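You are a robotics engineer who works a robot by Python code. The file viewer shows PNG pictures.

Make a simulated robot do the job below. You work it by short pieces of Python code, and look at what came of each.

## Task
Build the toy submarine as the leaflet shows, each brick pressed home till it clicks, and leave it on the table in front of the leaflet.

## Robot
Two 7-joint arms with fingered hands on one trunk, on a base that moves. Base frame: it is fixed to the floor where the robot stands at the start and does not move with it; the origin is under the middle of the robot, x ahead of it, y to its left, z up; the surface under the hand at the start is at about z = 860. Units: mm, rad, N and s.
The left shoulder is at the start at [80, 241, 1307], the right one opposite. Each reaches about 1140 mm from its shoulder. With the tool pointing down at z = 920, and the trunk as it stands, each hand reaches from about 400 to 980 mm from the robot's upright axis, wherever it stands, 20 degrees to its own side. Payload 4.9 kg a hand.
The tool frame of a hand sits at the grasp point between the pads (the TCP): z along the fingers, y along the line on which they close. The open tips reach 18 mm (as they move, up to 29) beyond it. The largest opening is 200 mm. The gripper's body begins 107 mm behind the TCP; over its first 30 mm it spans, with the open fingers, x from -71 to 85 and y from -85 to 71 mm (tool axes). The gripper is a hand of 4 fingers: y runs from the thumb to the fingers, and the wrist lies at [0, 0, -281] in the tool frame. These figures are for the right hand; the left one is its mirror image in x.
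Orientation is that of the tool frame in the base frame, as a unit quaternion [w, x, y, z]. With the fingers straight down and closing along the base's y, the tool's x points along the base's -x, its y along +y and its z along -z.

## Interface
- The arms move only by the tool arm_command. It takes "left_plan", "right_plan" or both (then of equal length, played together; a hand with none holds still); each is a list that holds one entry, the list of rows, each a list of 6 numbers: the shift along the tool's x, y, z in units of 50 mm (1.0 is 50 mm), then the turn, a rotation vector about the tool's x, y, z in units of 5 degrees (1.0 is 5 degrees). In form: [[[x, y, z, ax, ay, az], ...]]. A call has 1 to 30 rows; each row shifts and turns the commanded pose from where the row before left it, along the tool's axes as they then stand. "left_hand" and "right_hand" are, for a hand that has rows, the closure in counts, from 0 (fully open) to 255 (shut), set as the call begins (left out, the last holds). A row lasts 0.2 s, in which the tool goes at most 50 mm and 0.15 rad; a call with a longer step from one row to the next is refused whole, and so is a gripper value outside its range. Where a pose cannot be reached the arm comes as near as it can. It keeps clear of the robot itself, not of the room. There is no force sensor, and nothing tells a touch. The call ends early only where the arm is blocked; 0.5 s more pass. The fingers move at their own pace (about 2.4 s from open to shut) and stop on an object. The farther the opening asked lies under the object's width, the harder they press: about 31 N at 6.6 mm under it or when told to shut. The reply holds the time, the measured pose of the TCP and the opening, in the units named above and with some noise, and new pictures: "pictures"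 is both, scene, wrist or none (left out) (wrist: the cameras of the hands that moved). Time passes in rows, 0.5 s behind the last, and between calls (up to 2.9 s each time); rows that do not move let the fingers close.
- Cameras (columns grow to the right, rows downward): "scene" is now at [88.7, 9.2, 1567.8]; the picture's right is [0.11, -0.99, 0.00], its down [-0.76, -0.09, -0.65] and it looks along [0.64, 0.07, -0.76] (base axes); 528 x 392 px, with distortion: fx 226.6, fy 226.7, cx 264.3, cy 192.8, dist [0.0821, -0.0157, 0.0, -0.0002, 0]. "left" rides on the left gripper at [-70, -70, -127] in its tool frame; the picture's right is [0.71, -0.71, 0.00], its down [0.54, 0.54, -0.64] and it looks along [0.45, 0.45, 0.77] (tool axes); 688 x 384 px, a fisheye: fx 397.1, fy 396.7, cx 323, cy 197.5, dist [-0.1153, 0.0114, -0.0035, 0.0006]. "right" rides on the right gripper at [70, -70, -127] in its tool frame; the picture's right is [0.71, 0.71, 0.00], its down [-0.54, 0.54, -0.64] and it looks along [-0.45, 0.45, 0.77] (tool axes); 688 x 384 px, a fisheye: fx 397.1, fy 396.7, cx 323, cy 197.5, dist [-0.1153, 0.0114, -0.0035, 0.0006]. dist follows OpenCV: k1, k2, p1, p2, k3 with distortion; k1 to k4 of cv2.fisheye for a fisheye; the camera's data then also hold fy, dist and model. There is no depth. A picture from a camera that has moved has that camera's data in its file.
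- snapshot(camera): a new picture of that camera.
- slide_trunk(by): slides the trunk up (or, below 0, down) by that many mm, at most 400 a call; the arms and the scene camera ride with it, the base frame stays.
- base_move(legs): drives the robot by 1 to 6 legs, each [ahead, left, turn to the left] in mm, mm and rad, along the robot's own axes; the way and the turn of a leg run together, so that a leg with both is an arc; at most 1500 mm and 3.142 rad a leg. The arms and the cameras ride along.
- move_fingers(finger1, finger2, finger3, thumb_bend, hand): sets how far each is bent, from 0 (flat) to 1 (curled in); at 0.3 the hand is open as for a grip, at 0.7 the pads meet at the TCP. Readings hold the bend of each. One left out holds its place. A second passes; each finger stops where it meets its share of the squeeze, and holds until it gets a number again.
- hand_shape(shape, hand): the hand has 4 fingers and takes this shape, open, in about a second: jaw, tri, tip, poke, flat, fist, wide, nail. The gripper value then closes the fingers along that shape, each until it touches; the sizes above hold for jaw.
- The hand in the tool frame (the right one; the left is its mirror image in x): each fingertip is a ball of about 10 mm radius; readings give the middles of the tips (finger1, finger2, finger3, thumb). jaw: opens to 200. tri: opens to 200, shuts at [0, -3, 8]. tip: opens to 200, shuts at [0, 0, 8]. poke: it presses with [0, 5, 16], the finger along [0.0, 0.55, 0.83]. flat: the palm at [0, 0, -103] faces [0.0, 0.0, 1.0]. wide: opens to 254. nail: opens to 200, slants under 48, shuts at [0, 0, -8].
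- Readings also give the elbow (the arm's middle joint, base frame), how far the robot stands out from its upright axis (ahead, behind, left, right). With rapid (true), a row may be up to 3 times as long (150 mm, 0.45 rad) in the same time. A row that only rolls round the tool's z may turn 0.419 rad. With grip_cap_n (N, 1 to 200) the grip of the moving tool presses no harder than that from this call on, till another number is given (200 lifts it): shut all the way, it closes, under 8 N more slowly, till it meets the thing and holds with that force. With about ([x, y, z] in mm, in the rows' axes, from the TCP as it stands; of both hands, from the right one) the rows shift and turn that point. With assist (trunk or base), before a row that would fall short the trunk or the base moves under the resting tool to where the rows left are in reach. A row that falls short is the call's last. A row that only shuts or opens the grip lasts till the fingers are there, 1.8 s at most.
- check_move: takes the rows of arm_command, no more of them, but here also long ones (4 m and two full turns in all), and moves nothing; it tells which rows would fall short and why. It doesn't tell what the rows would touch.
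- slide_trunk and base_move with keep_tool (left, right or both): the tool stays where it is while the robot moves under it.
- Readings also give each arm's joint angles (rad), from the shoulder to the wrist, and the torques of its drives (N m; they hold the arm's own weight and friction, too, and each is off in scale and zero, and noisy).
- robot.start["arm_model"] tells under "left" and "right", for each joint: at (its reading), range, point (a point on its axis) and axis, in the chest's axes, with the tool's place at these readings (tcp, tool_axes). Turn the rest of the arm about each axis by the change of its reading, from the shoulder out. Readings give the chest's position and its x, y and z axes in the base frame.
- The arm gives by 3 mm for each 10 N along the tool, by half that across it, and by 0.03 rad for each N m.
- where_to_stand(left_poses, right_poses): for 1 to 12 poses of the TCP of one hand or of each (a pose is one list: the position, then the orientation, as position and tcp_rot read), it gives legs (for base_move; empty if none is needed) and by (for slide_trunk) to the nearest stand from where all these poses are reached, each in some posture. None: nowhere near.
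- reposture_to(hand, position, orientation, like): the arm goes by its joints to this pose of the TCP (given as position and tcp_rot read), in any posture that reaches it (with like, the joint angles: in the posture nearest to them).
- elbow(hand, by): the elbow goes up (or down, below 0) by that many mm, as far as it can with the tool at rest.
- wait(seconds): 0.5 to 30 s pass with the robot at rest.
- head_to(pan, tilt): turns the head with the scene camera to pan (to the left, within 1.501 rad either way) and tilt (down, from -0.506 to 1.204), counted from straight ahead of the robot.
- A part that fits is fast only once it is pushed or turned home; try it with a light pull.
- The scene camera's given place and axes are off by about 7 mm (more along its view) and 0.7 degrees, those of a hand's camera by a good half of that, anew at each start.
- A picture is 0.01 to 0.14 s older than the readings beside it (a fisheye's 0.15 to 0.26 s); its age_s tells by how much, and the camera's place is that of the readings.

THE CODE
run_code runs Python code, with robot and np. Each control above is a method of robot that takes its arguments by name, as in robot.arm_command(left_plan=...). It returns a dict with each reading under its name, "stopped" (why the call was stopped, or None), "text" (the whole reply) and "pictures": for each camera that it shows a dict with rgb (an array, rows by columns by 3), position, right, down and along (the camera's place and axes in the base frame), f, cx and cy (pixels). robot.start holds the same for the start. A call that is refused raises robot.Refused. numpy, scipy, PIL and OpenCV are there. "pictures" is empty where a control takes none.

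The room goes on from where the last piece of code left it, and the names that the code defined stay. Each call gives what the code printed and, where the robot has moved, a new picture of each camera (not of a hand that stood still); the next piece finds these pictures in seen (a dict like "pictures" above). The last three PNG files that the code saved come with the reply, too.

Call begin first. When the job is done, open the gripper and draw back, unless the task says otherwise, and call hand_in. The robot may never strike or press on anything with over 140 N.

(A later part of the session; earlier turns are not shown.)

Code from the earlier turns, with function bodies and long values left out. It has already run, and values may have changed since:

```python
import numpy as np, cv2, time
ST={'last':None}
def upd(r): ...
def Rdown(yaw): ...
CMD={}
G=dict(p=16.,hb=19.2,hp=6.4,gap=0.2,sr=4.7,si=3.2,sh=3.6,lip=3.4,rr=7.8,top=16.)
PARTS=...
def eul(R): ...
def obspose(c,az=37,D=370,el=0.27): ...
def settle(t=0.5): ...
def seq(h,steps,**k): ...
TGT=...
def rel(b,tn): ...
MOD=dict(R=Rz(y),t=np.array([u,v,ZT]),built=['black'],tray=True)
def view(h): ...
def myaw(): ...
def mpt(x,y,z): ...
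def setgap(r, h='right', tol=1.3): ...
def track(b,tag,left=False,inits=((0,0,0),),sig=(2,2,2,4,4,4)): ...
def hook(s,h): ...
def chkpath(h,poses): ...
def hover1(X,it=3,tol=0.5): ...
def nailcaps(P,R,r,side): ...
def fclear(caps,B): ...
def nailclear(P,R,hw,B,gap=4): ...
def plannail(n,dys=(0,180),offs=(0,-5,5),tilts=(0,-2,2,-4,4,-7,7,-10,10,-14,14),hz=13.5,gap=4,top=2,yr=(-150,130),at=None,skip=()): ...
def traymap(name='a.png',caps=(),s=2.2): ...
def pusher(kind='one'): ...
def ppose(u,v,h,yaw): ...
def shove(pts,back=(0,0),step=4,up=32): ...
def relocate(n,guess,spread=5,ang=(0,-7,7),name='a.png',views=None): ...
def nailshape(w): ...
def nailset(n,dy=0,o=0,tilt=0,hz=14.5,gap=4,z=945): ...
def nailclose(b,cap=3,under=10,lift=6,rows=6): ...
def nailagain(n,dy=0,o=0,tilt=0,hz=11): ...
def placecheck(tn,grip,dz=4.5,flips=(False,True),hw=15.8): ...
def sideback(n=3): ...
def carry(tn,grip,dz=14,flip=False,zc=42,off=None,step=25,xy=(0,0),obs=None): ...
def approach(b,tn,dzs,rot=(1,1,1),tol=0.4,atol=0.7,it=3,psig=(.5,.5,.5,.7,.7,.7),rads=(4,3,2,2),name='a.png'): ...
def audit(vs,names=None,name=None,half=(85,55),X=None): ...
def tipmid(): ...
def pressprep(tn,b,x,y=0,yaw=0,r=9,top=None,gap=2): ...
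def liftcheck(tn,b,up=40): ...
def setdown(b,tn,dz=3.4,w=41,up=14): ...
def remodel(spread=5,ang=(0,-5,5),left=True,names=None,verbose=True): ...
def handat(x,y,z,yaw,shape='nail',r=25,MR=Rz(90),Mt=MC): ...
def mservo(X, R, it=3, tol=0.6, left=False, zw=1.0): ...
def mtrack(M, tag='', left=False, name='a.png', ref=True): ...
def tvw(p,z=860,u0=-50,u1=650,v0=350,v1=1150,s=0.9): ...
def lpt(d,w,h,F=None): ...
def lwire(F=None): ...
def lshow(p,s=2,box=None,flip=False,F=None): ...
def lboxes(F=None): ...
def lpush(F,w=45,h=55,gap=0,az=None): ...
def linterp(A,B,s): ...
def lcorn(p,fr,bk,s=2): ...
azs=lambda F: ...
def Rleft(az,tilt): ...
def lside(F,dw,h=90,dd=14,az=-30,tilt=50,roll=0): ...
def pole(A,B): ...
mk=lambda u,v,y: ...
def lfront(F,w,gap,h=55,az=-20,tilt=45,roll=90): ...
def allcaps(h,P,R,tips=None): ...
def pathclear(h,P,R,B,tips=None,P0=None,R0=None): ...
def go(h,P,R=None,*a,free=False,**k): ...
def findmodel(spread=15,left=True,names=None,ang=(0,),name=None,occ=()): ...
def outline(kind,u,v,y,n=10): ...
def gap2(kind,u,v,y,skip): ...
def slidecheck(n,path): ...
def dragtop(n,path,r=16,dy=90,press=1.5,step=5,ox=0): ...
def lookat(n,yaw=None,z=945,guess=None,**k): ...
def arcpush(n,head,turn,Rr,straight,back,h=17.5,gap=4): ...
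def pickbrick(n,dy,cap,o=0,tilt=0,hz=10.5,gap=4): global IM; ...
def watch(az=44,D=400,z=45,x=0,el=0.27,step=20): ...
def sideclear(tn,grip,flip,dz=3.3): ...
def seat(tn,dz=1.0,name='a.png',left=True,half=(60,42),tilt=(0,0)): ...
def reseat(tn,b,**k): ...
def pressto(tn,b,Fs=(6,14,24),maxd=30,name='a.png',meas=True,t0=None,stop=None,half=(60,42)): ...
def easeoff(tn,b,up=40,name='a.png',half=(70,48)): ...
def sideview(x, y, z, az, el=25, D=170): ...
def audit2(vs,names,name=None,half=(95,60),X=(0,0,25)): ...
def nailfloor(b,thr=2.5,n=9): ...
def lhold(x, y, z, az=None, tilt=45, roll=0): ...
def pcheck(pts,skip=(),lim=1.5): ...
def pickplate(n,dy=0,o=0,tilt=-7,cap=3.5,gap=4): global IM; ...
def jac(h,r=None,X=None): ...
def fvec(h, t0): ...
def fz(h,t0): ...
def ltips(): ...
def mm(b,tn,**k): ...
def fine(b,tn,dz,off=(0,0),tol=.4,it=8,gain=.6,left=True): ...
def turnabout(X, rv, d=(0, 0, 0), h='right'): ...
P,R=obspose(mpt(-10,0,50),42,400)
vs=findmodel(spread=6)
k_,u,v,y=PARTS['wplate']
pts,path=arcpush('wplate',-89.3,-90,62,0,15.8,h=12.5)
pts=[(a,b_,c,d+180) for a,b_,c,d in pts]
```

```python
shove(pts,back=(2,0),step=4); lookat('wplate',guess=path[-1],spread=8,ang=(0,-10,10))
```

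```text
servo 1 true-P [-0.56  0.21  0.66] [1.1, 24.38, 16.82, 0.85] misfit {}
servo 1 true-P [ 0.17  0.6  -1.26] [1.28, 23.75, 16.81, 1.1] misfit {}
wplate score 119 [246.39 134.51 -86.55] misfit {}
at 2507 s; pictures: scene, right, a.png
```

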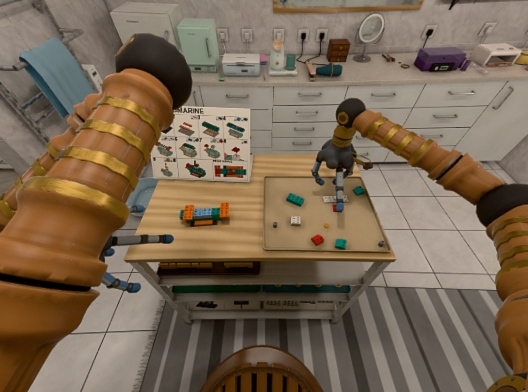

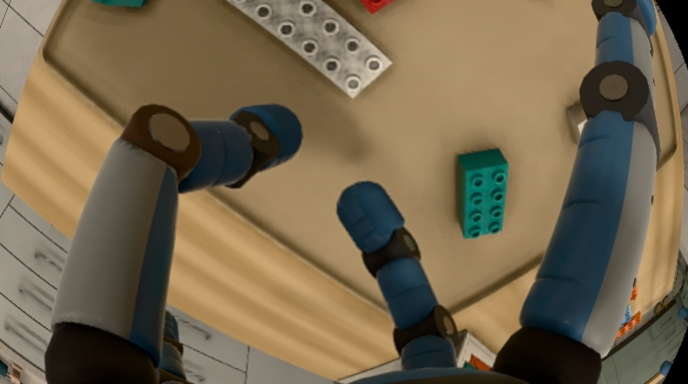

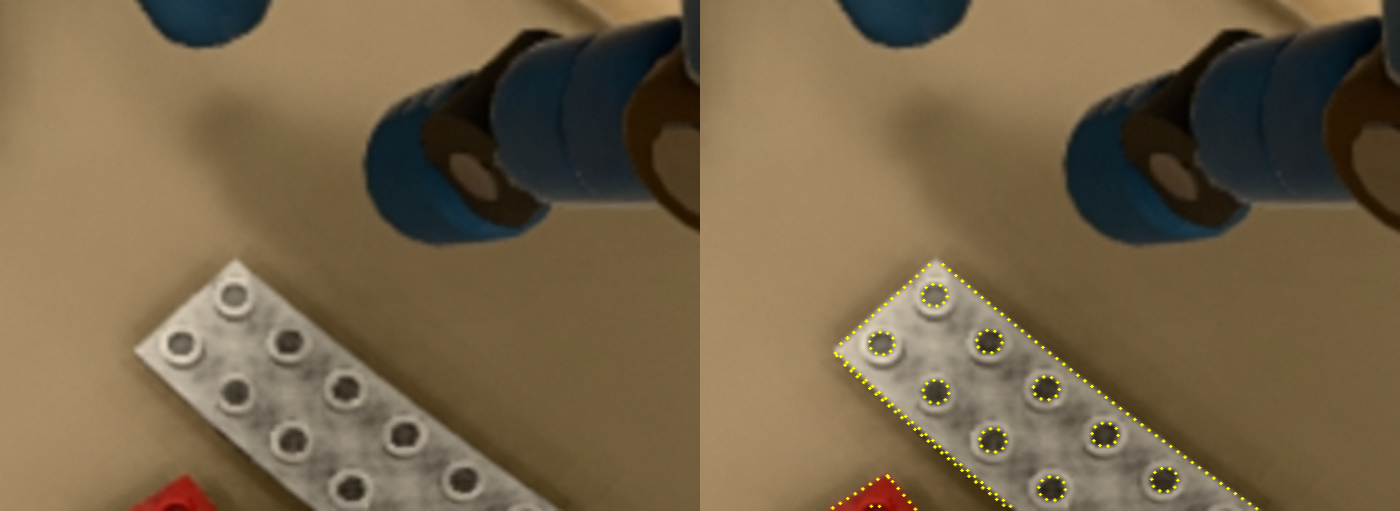

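```python
pusher(10)
pts,path=arcpush('wplate',-86.5,-8,200,22,47.8,h=12); pts=[(a,b_,c,d+180) for a,b_,c,d in pts]
slidecheck('wplate',path); plannail('wplate',dys=(180,),hz=9,offs=(0,),tilts=(-6,-7,-8),top=2,at=list(path[-1])); pcheck(pts,['wplate'])
shove(pts,back=(0,2),step=4); lookat('wplate',guess=path[-1])
plannail('wplate',dys=(180,),hz=9,offs=(0,),tilts=(-6,-7,-8),top=2)
```

```text
pusher [[151.9, 0.2, -19.0], [-0.1, 9.8, 8.9], [-140.2, 0.1, -9.5], [0.2, -9.7, 6.8]]
wplate [246.1 106.6 -94.5] (12.6, 'rplate')
wplate [244.4  84.7 -94.5] (11.4, 'tslB')
wplate (3.4, 180, 86, 0, -6, [(18.2, 'rimR'), (23.0, 'rplate'), (30.2, 't24C'), (15.6, 'tslB')], (19.2, 6.8))
wplate (3.3, 180, 86, 0, -7, [(17.6, 'rimR'), (23.0, 'rplate'), (30.8, 't24C'), (15.3, 'tslB')], (18.3, 9.1))
push clearance (-4.8, 't24C', 2, [246.0, 183.0, 12.0, 91.0])
Traceback (most recent call last):
  File "code283", line 3, in <module>
    slidecheck('wplate',path); plannail('wplate',dys=(180,),hz=9,offs=(0,),tilts=(-6,-7,-8),top=2,at=list(path[-1])); pcheck(pts,['wplate'])
                                                                                                                      ~~~~~~^^^^^^^^^^^^^^^^
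  File "code266", line 7, in pcheck
    print('push clearance',worst); assert worst[0]>=lim
                                          ^^^^^^^^^^^^^
AssertionError
at 2509 s; pictures: scene
```

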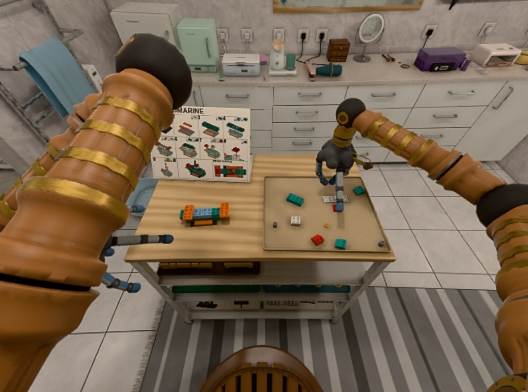

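```python
pts=[(a,b_,c+.5,d-180) for a,b_,c,d in pts]; pcheck(pts,['wplate'])
shove(pts,back=(0,2),step=4); lookat('wplate',yaw=0,guess=path[-1],z=955)
plannail('wplate',dys=(180,),hz=9,offs=(0,),tilts=(-6,-7,-8),top=2)
```

```text
push clearance (3.4, 'wplate', 1, [243.0, 196.0, 12.0, -86.0])
servo 1 true-P [-0.61 -0.98  1.01] [1.2, 21.34, 16.31, 3.92] misfit {}
servo 1 true-P [0.01 1.26 0.33] [1.57, 21.08, 16.2, 3.84] misfit {}
wplate score 120 [243.74  87.55 -94.2 ] misfit {}
wplate (3.4, 180, 86, 0, -6, [(15.8, 'rimR'), (20.4, 'rplate'), (27.0, 't24C'), (18.7, 'tslB')], (16.7, 6.8))
wplate (3.3, 180, 86, 0, -7, [(15.0, 'rimR'), (20.4, 'rplate'), (27.7, 't24C'), (18.4, 'tslB')], (15.7, 9.1))
at 2527 s; pictures: scene, right, a.png
```

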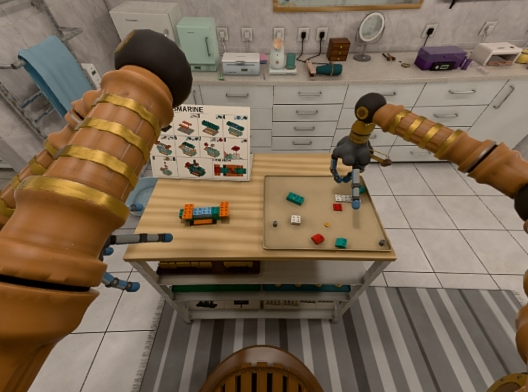

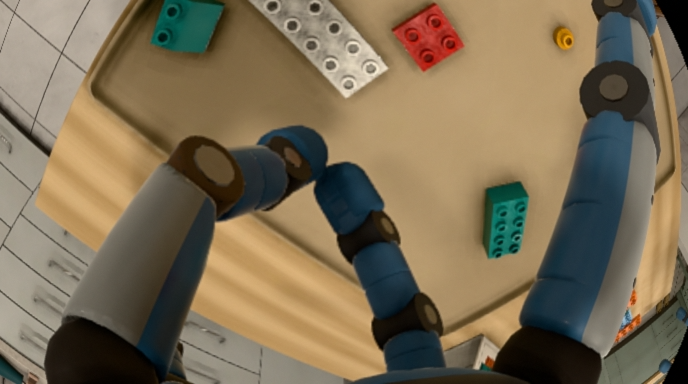

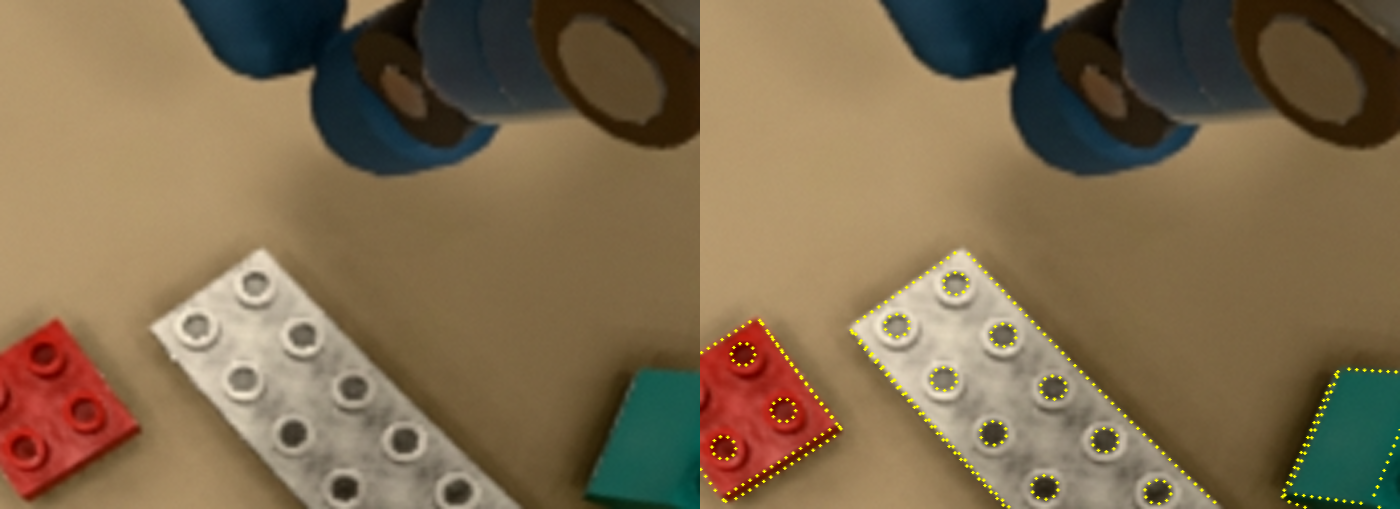

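```python
import inspect,glob,re
src={}
for i in range(1,40):
    try: src[i]=open(f'h{i}.py').read()
    except Exception as e: pass
def showdef(name):
    last=None
    for i in sorted(src):
        m=list(re.finditer(r'^def '+name+r'\(.*?(?=^\S)',src[i]+'\nX',flags=re.S|re.M))
        if m: last=(i,m[-1].group(0))
    if last: print(f'# h{last[0]}\n'+last[1].rstrip())
    else: print('no def',name)
for n in ['pickplate','plannail','placecheck','carry','approach','fine']: showdef(n)
```

```text
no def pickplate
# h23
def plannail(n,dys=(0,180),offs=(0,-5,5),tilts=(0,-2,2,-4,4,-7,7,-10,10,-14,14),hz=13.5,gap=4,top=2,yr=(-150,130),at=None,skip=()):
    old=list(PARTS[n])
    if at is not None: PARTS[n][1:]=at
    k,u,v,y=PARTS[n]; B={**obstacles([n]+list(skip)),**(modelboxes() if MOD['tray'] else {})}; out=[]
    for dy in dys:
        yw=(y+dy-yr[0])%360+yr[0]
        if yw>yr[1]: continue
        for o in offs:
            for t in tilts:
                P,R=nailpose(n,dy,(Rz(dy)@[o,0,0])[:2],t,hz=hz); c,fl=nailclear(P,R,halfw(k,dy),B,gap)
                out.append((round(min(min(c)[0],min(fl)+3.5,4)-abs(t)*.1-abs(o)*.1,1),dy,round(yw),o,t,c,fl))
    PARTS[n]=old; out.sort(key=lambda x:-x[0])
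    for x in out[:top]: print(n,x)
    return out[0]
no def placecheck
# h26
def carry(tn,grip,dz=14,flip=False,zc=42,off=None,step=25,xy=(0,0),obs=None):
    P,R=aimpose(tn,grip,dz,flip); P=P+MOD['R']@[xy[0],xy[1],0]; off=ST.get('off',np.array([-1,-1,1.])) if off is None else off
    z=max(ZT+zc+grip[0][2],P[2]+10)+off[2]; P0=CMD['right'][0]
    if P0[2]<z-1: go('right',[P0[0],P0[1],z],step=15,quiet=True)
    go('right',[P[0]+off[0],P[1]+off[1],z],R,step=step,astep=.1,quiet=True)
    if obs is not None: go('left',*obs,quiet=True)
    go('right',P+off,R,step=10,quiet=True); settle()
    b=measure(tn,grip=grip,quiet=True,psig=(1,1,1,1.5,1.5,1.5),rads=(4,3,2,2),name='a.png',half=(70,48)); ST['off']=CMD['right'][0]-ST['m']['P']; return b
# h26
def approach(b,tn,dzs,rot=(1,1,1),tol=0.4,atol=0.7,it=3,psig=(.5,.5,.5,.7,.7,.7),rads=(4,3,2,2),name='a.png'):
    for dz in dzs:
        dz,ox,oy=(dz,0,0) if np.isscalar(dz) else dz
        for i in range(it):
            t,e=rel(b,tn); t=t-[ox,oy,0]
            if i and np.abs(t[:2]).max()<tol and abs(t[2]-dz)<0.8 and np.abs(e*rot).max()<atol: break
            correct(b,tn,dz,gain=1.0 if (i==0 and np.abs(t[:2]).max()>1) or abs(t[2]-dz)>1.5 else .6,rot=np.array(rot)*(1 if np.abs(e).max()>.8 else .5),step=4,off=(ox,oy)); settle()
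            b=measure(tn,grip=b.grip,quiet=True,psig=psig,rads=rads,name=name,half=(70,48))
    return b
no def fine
at 2527 s; pictures: none, as the robot has not moved
```

```python
for n in ['setdown','mm','pressprep','pressto','easeoff','findmodel','seat','hover','watch','sideback','sideclear']: showdef(n)
```

```text
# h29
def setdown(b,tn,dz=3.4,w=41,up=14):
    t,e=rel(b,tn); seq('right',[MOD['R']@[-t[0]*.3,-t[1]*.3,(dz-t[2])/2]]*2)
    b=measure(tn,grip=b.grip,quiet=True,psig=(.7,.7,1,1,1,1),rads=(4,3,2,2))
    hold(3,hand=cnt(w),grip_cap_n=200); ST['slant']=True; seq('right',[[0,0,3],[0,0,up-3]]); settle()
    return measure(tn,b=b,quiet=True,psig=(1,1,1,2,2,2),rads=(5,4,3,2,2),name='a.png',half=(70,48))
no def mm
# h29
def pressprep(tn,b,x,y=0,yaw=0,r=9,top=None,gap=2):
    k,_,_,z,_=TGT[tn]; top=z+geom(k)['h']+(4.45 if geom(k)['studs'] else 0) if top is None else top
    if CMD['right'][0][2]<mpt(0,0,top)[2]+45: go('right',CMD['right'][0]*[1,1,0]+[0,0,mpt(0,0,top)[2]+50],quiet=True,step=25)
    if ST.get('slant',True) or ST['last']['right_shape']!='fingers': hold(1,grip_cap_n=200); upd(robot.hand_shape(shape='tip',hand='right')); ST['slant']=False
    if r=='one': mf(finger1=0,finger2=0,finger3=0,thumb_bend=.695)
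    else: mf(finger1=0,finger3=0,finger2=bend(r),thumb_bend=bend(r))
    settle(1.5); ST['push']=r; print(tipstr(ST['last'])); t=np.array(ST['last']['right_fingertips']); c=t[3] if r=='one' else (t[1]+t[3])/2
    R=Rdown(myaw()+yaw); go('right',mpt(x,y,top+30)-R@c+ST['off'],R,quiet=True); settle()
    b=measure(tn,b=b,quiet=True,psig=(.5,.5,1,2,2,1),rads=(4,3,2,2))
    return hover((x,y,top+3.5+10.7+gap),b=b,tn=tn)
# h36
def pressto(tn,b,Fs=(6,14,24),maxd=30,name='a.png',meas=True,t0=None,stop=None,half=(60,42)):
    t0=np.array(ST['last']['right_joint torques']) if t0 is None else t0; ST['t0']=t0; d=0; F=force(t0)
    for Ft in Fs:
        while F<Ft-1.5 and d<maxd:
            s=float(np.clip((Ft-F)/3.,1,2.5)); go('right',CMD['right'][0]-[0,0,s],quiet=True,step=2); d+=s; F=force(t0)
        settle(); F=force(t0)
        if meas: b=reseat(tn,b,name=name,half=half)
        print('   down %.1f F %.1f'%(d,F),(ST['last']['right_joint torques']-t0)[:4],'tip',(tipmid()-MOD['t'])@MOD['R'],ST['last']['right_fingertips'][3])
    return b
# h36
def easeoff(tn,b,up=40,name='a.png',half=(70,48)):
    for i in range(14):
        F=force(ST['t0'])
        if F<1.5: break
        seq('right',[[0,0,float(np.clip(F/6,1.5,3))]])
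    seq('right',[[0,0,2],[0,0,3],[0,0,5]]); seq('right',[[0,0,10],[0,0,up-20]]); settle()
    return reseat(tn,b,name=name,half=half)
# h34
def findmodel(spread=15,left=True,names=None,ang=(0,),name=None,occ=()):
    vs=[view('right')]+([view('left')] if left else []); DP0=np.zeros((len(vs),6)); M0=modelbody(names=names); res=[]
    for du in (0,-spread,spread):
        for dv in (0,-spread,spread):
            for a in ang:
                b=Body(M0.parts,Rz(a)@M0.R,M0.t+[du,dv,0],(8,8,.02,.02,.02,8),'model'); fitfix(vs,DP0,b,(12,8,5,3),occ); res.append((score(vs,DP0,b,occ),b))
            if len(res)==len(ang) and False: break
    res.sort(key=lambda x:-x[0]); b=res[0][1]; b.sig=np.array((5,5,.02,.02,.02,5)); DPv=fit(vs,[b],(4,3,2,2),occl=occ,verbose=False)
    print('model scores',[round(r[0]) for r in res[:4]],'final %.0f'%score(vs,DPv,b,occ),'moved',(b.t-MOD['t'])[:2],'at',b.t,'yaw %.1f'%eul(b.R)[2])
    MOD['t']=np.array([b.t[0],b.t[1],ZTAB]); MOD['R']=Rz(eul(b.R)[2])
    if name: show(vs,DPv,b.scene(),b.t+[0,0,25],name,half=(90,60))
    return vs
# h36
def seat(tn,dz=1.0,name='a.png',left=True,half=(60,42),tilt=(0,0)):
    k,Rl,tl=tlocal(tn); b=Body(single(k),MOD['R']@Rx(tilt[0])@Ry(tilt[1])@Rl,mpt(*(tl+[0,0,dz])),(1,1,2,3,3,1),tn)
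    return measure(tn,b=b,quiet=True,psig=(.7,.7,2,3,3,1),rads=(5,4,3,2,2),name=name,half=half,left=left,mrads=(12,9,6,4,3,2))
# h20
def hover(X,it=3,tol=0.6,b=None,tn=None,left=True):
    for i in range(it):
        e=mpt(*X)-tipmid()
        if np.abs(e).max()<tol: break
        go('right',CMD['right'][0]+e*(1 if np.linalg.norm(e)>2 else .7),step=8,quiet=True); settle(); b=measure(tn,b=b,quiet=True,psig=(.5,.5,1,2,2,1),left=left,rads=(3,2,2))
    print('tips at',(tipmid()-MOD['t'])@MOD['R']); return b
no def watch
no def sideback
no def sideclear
at 2527 s; pictures: none, as the robot has not moved
```

```python
print(sorted(src))
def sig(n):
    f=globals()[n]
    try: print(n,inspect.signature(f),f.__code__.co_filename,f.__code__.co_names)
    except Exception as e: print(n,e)
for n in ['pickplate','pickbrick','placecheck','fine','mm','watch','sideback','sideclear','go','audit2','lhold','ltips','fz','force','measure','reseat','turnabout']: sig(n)
for n in ['nailpose','nailclear','aimpose','rel','correct','measure','reseat','geom','halfw']: showdef(n)
```

```text
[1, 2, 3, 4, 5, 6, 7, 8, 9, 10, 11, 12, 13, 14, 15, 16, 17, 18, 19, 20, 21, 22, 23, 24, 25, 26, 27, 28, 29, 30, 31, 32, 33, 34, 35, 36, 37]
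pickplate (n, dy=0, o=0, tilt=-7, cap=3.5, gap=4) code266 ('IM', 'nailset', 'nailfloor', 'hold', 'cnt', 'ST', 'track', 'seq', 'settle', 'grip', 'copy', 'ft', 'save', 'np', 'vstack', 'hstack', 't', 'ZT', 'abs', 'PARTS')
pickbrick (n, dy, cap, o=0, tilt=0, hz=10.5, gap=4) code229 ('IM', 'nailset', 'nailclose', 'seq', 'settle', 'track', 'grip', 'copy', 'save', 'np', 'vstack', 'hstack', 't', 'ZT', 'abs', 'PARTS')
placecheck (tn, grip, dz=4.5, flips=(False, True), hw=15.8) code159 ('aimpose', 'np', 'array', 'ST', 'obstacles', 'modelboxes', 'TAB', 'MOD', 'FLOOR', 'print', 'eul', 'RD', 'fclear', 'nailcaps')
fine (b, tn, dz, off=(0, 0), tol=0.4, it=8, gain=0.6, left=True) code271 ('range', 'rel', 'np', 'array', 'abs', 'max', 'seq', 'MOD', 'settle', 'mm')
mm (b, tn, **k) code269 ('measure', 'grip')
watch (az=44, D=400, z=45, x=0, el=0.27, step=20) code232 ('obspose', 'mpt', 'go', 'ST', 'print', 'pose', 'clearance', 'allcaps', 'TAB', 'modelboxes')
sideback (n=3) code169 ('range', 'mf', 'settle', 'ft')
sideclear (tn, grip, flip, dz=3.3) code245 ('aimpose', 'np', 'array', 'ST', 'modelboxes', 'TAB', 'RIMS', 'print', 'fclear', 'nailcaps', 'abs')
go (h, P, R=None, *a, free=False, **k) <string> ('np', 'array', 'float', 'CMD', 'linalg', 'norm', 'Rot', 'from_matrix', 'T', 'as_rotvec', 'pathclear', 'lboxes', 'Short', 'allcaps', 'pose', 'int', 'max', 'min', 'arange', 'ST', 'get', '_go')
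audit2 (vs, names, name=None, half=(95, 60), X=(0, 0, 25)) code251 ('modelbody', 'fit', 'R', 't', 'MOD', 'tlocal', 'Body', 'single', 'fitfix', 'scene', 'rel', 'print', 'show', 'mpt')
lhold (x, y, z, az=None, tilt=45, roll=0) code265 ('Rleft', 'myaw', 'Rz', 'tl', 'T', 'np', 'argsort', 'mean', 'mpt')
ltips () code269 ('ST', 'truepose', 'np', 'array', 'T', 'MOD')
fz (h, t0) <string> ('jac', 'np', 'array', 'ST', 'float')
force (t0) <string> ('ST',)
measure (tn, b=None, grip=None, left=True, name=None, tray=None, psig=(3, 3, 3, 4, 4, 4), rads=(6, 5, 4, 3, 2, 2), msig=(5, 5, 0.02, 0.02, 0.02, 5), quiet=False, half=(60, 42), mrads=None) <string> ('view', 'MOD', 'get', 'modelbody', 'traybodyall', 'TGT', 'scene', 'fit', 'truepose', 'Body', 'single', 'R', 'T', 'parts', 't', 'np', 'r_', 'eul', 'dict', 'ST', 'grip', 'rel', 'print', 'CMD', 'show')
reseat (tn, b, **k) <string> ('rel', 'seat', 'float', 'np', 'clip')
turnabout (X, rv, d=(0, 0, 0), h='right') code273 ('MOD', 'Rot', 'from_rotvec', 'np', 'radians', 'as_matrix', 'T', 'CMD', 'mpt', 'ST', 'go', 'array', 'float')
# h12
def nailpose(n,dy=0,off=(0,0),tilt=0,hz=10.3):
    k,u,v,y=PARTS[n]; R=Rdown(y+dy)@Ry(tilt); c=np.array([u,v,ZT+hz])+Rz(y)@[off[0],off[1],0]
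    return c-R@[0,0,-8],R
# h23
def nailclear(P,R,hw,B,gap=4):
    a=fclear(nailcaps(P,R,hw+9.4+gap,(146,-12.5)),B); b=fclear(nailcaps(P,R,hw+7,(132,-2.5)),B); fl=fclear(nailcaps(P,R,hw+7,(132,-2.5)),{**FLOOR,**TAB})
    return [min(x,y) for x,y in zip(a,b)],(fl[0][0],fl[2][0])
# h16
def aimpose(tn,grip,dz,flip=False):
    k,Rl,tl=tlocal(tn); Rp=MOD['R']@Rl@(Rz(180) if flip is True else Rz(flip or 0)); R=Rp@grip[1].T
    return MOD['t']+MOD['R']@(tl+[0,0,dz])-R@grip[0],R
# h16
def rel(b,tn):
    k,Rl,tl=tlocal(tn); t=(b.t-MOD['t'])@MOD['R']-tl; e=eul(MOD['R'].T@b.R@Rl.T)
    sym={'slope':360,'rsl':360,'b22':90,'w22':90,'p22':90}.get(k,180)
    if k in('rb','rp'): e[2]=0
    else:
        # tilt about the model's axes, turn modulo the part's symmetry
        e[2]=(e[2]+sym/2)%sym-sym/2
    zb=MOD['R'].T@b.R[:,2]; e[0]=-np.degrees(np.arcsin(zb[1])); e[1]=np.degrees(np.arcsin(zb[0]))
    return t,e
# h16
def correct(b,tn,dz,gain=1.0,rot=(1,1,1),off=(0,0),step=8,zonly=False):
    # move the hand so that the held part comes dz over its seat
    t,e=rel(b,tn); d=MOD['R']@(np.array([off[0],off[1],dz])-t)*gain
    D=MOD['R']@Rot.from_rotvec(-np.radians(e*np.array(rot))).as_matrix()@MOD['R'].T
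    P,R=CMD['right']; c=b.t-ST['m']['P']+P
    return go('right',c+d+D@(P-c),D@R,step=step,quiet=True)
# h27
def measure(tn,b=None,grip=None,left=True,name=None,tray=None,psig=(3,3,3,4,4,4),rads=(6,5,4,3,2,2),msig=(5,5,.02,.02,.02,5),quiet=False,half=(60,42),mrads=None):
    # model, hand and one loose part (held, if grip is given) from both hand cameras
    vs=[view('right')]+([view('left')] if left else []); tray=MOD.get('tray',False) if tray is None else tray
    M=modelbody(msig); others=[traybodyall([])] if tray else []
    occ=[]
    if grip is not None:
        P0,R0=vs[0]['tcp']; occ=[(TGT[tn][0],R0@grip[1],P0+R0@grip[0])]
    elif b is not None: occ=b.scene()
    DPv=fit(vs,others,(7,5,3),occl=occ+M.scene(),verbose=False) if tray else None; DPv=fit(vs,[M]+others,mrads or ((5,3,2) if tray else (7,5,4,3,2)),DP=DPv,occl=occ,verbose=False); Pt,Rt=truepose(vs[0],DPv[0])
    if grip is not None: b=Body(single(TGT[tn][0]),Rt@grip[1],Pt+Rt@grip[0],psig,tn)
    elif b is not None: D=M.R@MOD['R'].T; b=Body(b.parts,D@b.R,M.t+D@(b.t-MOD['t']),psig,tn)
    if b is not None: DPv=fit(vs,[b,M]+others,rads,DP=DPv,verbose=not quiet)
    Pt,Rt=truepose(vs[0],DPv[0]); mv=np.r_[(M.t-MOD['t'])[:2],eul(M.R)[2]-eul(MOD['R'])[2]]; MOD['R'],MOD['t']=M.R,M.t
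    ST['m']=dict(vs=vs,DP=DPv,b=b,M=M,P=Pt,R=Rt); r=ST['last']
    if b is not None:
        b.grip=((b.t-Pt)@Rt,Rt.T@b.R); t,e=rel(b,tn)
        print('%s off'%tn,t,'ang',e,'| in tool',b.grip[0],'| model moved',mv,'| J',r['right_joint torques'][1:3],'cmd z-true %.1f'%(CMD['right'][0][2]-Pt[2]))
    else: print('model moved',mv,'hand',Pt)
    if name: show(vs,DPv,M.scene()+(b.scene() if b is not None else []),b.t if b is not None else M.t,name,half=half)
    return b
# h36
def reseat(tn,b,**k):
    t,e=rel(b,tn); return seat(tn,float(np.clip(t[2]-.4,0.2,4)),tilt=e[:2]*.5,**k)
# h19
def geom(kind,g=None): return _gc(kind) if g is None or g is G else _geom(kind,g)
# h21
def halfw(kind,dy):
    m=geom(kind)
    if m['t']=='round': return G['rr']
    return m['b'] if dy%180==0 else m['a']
at 2527 s; pictures: none, as the robot has not moved
```

```python
for n in ['nailset','nailfloor','nailclose','track','lookat','geom','_geom','nailcaps','fclear','cnt','bend','hold']: showdef(n)
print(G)
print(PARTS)
print(MOD['t'],myaw(),CMD['right'][0],eul(CMD['right'][1]))
print(plannail('wplate',dys=(180,),tilts=(-7,-10,-4)))
```

```text
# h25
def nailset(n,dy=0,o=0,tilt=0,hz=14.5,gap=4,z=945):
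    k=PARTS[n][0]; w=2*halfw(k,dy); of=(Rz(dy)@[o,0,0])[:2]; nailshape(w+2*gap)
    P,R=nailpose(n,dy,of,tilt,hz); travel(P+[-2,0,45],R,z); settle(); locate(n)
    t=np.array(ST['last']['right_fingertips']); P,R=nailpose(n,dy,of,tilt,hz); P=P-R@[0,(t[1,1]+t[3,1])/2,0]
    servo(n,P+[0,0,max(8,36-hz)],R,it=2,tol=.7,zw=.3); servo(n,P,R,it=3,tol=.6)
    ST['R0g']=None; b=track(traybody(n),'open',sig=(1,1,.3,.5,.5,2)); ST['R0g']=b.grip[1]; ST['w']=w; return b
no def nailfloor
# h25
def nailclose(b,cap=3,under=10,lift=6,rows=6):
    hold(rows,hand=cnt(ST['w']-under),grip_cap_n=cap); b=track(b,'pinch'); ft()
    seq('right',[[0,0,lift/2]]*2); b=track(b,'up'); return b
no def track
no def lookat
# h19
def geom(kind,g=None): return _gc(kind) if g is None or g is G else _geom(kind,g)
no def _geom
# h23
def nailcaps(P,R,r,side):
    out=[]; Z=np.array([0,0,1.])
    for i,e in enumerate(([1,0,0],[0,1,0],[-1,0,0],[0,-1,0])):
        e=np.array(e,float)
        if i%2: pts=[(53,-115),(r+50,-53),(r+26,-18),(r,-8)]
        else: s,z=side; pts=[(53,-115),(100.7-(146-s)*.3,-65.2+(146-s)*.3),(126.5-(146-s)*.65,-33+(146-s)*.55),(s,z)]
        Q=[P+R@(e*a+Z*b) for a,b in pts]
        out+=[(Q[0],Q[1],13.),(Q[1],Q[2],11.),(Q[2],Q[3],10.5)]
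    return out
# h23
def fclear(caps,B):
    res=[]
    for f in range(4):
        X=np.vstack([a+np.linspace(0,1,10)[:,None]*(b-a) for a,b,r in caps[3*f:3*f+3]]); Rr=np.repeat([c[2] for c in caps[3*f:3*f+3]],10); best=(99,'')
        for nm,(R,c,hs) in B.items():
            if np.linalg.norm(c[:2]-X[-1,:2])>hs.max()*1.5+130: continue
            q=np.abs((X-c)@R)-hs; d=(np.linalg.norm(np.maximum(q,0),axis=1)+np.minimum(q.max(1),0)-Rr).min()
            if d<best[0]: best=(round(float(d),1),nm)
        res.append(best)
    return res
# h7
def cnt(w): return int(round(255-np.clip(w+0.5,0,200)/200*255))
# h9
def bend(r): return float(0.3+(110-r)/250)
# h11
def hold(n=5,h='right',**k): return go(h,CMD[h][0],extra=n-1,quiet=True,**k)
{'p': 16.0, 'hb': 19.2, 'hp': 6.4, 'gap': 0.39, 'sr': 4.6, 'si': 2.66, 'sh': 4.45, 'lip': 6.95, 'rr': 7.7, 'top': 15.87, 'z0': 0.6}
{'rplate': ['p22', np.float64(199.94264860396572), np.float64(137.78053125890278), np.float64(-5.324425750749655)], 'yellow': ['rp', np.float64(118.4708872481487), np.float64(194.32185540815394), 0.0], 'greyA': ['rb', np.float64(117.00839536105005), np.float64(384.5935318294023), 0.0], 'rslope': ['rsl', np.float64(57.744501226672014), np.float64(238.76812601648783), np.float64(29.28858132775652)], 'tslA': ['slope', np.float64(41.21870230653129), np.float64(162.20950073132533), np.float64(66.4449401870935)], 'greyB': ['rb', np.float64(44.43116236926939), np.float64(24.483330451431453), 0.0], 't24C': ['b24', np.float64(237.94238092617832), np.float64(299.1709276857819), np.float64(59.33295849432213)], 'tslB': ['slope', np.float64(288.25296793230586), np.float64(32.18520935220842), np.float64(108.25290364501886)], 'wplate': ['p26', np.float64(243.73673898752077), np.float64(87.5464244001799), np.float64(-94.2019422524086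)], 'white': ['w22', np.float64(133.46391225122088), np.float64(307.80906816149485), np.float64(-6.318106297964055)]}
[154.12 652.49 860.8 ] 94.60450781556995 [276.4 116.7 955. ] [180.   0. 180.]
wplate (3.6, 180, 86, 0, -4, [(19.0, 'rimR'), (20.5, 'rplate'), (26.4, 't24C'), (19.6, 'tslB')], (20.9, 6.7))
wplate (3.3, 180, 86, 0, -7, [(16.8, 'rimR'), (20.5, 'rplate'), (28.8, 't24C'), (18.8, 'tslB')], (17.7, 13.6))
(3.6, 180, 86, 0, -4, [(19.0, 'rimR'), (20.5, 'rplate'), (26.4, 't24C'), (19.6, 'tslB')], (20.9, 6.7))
at 2527 s; pictures: none, as the robot has not moved
```

```python
b=pickplate('wplate',dy=180,tilt=-7)
print(b.grip[0],eul(b.grip[1]))
```

```text
fit {('r0', 'wplate'): (168, 0.77), ('r0', 'tray'): (584, 0.21)}
wplate at [243.3   87.55 865.5 ] [ -0.     0.   -95.14] moved [-0.43 -0.   -0.94] | hand -cmd [-3.54  5.85  0.9 ] dp [-0.44  0.86  0.25 -0.11 -0.02 -0.05]
servo 1 true-P [-0.23  0.67  0.09] [1.07, 21.88, 17.5, 1.21] misfit {'wplate': 1.1}
servo 2 true-P [-0.21 -0.39  0.13] [1.19, 22.32, 17.31, 1.52] misfit {'wplate': 0.8}
open t 2543.0 sc 78 z 0.0 in tool [1.12 0.17 3.97] rot 0 tips [30.3 -7.3] [-29.1  -7.9] ball h 11.6 J [22.32, 17.31]
down F 3.9 t 2545.6 sc 70 z 0.1 in tool [1.11 0.58 0.96] rot [-0.13 -0.16  0.08] tips [29.6 -8.9] [-29.1  -7.9] ball h 9.5 J [21.12, 16.15]
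pinch t 2547.3 sc 65 z -0.2 in tool [1.29 0.98 1.08] rot [-0.62 -0.25  0.37] tips [23.4 -9.1] [-22.8  -8.4] ball h 9.7 J [21.31, 15.83]
up t 2548.0 sc 66 z 0.8 in tool [1.68 0.97 3.57] rot [-1.27 -1.07  1.05] tips [23.4 -9.1] [-21.1  -7.5] ball h 12.8 J [22.1, 17.36]
wait t 2549.7 sc 75 z 5.1 in tool [1.82 1.1  3.37] rot [-0.53 -1.05  1.01] tips [23.9 -9.3] [-21.3  -8.9] ball h 17.8 J [22.27, 17.43]
wait2 t 2551.7 sc 67 z 5.1 in tool [1.86 1.05 3.36] rot [-0.56 -1.7   1.3 ] tips [23.9 -9.3] [-20.8  -9.1] ball h 17.9 J [22.34, 17.42]
 2551.7 nail 26.5 [0.14, 0.71, 0.17, 0.6] [[130.9, -0.4, -1.3], [0.0, 23.9, -9.3], [-129.2, -0.1, -1.5], [-0.6, -20.8, -9.1]]
[1.86 1.05 3.36] [179.17   5.05   0.45]
at 2552 s; pictures: scene, right, b.png
```

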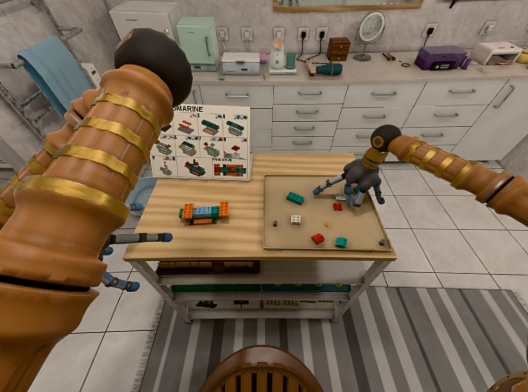

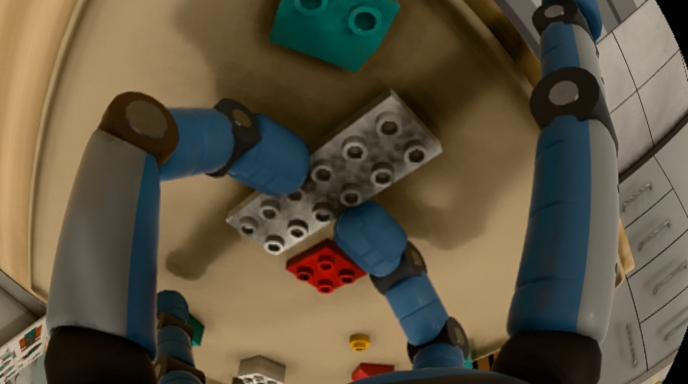

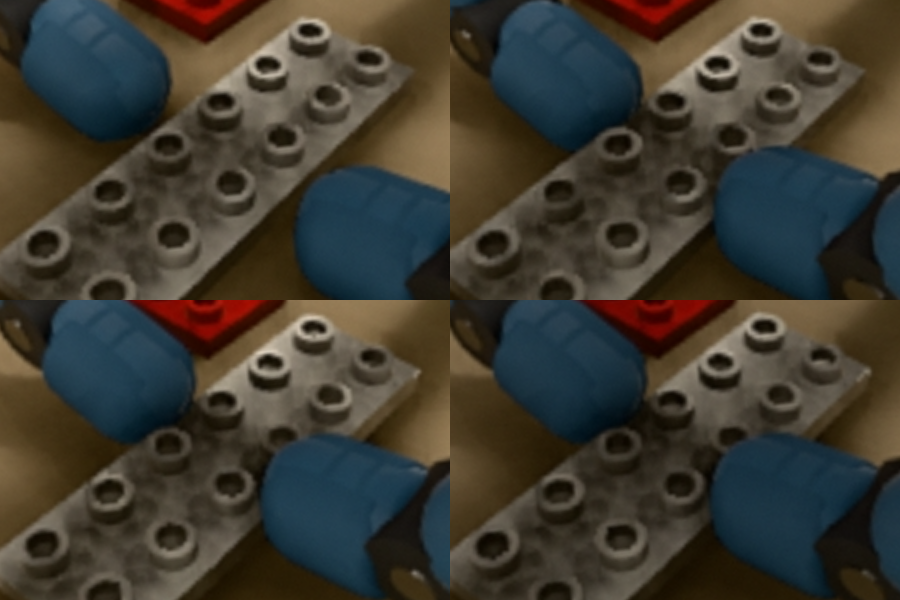

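```python
seq('right',[[0,0,4],[0,0,6]]+[[0,0,8]]*6); settle()
b=track(b,'lifted')
placecheck('deck',b.grip,flips=(0,180))
print(TGT['deck'])
```

```text
lifted t 2554.2 sc 91 z 61.5 in tool [1.98 0.95 3.51] rot [-0.36 -1.59  0.36] tips [23.9 -9.3] [-20.8  -9.1] ball h 74.4 J [22.68, 17.54]
deck 0 [ -0.57  -5.17 -85.82] [[(16.2, 'Mt23F'), (3.1, 'MblueR'), (37.3, 'MorR'), (4.4, 'MblueR')], [(24.2, 'Mt23F'), (6.9, 'MblueR'), (45.1, 'MorR'), (8.6, 'MblueR')]]
deck 180 [-0.57 -5.16 94.18] [[(27.4, 'MorR'), (3.1, 'MblueR'), (28.5, 'Mt23F'), (4.4, 'MblueR')], [(34.5, 'MorR'), (6.9, 'MblueR'), (39.1, 'Mt23F'), (8.6, 'MblueR')]]
('p26', -16, 0, 44.8, 0)
at 2554 s; pictures: scene, right
```

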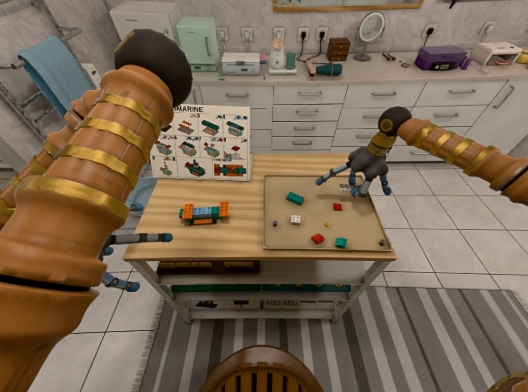

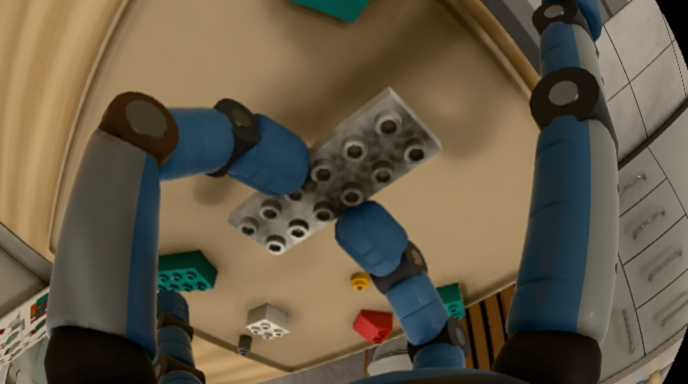

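```python
ST['off']=np.array([1,-4.,0])
watch(44,410,x=-16,z=50)
print(b.grip[0],MOD['t'])
b=carry('deck',b.grip,dz=25,flip=180,zc=80,step=18)
```

```text
left err [0.98 0.82 1.49] [(50.2, 'table', 'th')]
[1.98 0.95 3.51] [154.12 652.49 860.8 ]
deck off [ 4.84  2.81 24.51] ang [-0.71  0.26 -0.36] | in tool [2.14 0.62 3.27] | model moved [ 0.81 -1.38  0.13] | J [24.09, 17.45] cmd z-true 0.7
at 2565 s; pictures: scene, right, left, a.png
```

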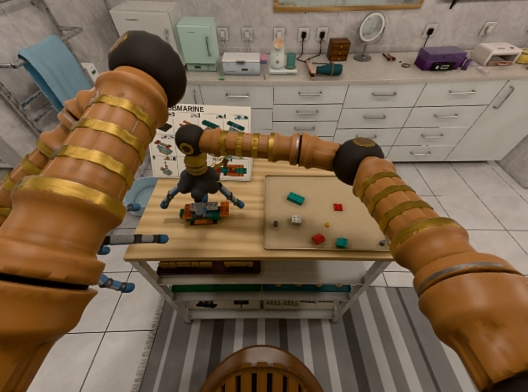

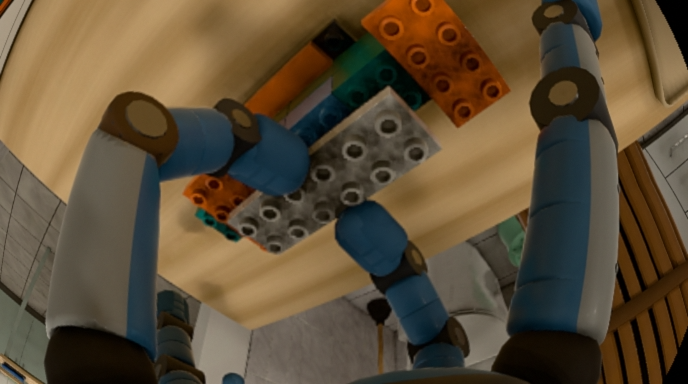

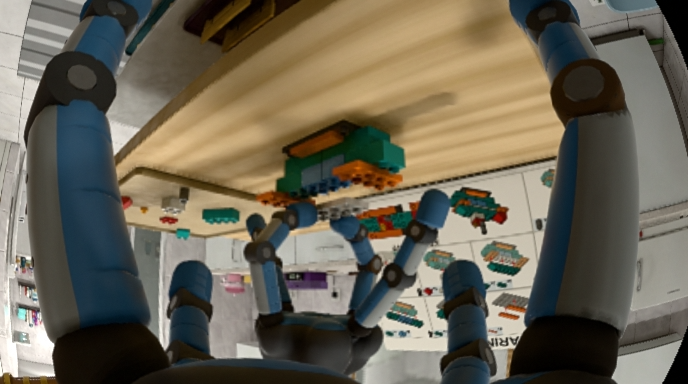

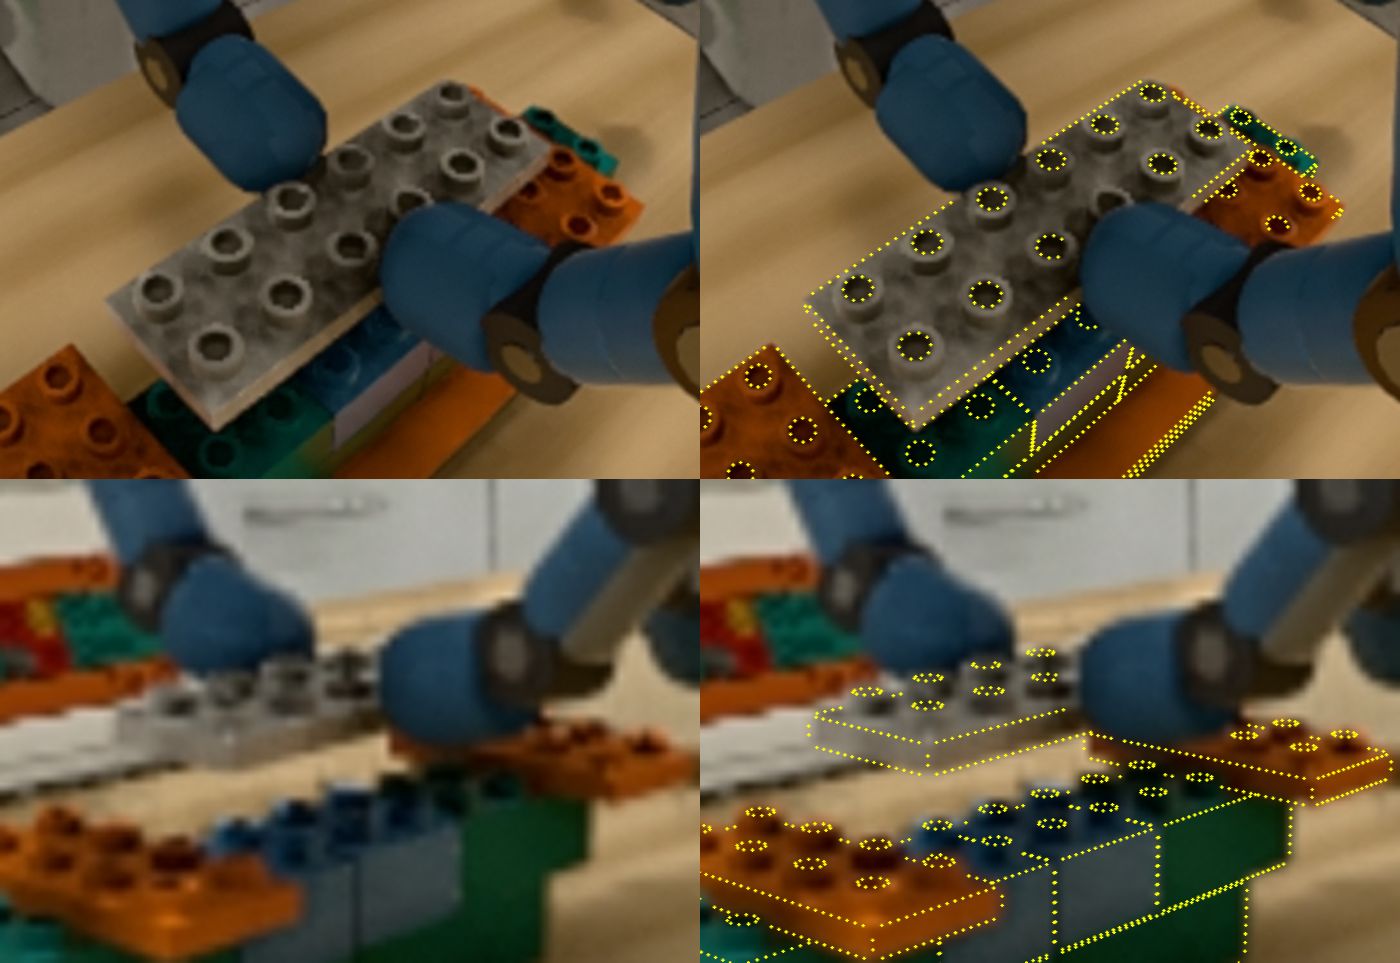

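```python
b=approach(b,'deck',((18,0,0),(12,0,0)))
b=approach(b,'deck',((8,0,0),),tol=.3,atol=.5)
```

```text
deck off [-0.75  0.03 18.14] ang [-0.31  0.03  0.15] | in tool [2.12 0.53 3.06] | model moved [-0.27  0.64 -0.07] | J [24.19, 17.62] cmd z-true 0.8
deck off [-0.87 -0.11 18.26] ang [-0.37  0.05  0.14] | in tool [2.16 0.48 2.97] | model moved [-0.09  0.13  0.02] | J [24.08, 17.34] cmd z-true 0.7
deck off [-0.5   0.49 17.8 ] ang [-0.1   0.12 -0.34] | in tool [2.13 0.49 3.  ] | model moved [ 0.13 -0.64 -0.04] | J [24.23, 17.32] cmd z-true 1.0
deck off [ 0.76 -0.62 11.72] ang [-0.71 -0.09 -0.67] | in tool [2.   0.23 3.13] | model moved [ 0.38 -0.63 -0.09] | J [24.2, 17.13] cmd z-true 1.1
deck off [ 0.47 -0.39 11.47] ang [-0.29 -0.15 -0.09] | in tool [2.09 0.09 3.05] | model moved [-0.79  1.3   0.13] | J [24.25, 17.22] cmd z-true 1.6
deck off [-0.19  0.11 11.92] ang [-0.29 -0.18 -0.06] | in tool [2.07 0.12 3.09] | model moved [ 0.77 -0.21 -0.07] | J [23.99, 17.42] cmd z-true 1.5
deck off [0.34 0.82 8.34] ang [-0.28 -0.1  -0.07] | in tool [2.07 0.15 3.15] | model moved [-0.23 -0.33  0.08] | J [24.47, 17.55] cmd z-true 1.1
deck off [0.61 0.03 7.93] ang [ 0.11 -0.18 -0.15] | in tool [2.02 0.2  3.21] | model moved [ 0.08 -0.15 -0.07] | J [24.12, 17.24] cmd z-true 1.2
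deck off [-0.18 -0.5   8.49] ang [ 0.25 -0.1  -0.08] | in tool [2.08 0.14 3.13] | model moved [0.   0.07 0.01] | J [24.17, 17.21] cmd z-true 0.8
at 2575 s; pictures: scene, right, a.png
```

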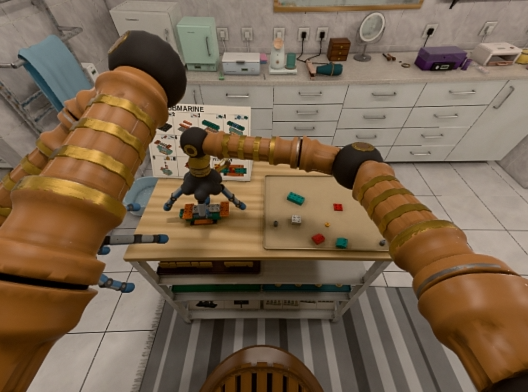

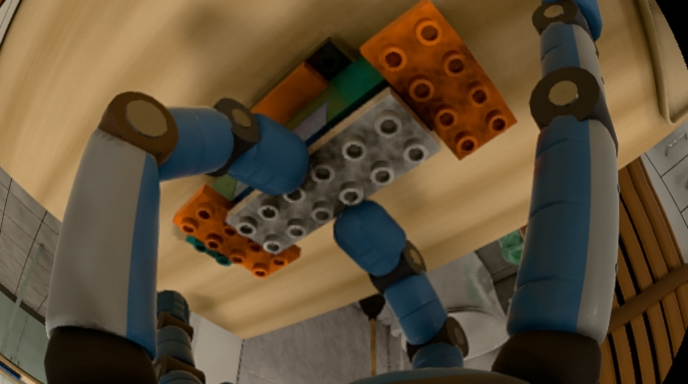

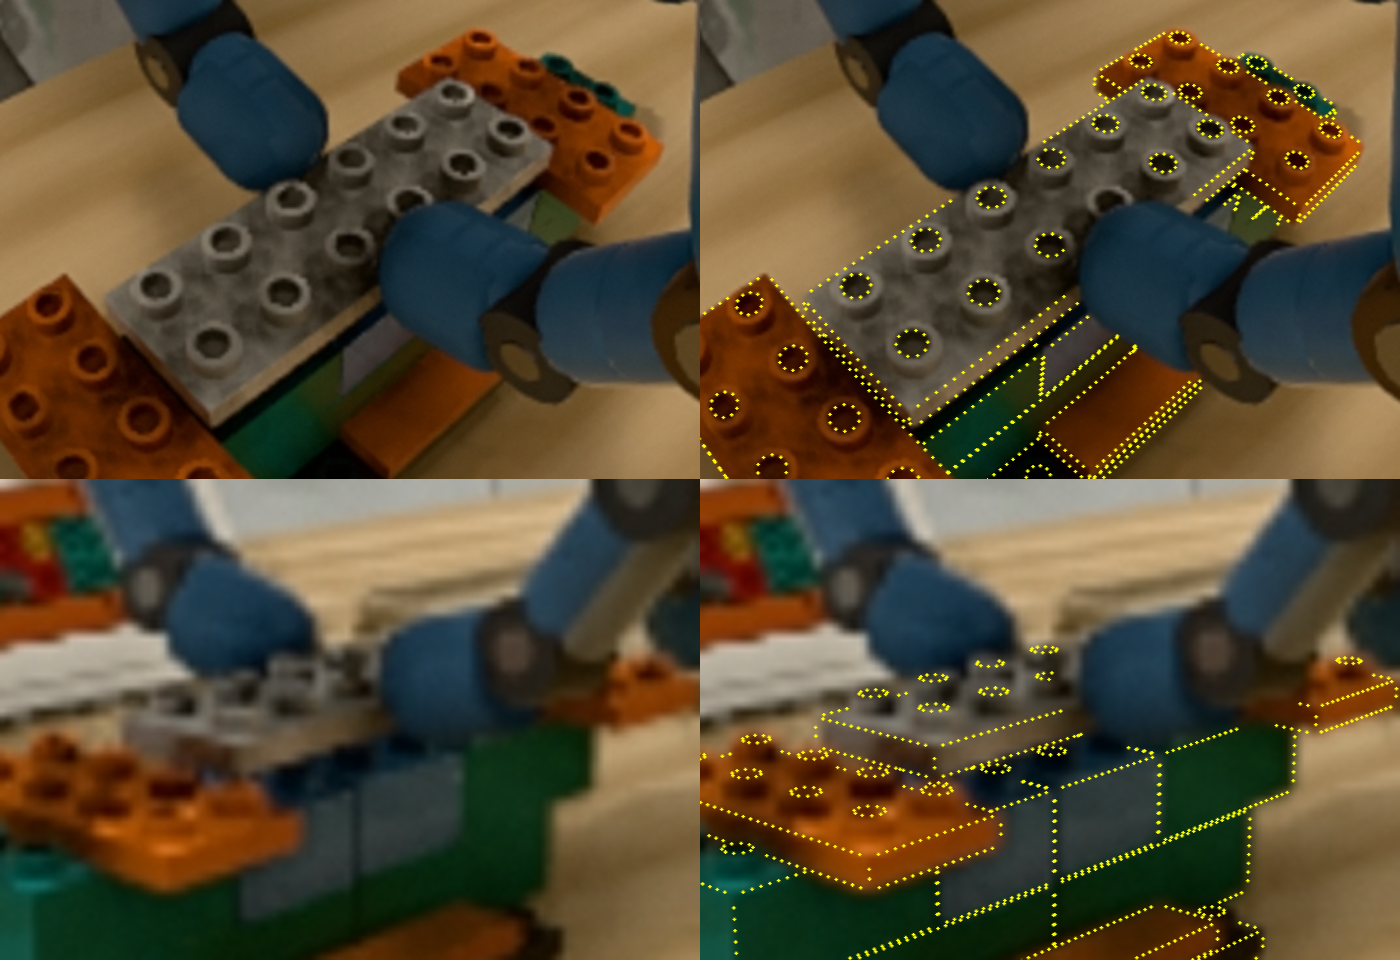

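```python
b=fine(b,'deck',7.5,tol=.3,it=5)
t,e=rel(b,'deck')
seq('right',[MOD['R']@[-t[0]*.4,-t[1]*.4,(5-t[2])/2]]*2); settle()
b=mm(b,'deck')
```

```text
deck off [0.14 0.04 7.71] ang [ 0.33 -0.2  -0.12] | in tool [2.06 0.18 3.16] | model moved [-0.01  0.42  0.09] | J [24.09, 17.21] cmd z-true 0.9
deck off [-0.24  0.02  5.49] ang [ 0.28 -0.23 -0.15] | in tool [2.03 0.19 3.17] | model moved [ 0.72 -0.51 -0.1 ] | J [24.1, 17.34] cmd z-true 0.4
at 2577 s; pictures: scene
```

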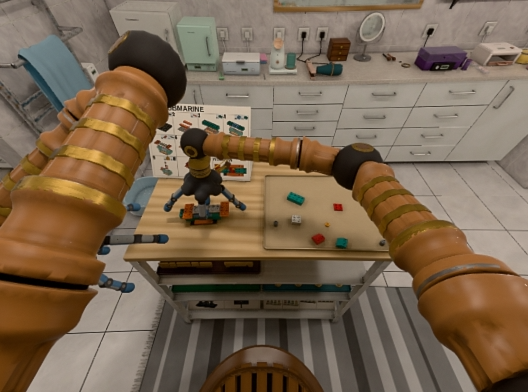

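```python
b=setdown(b,'deck',dz=2.8,w=41)
```

```text
deck off [-0.13  0.03  4.24] ang [ 0.3  -0.39 -0.04] | in tool [1.97 0.2  3.19] | model moved [-1.56  1.33 -0.08] | J [23.34, 16.51] cmd z-true -1.0
deck off [-0.18  0.02  3.96] ang [ 0.08 -0.17 -0.04] | in tool [ 3.45  0.13 15.22] | model moved [ 0.63 -0.08  0.11] | J [23.86, 16.95] cmd z-true 1.1
at 2581 s; pictures: scene, right, a.png
```

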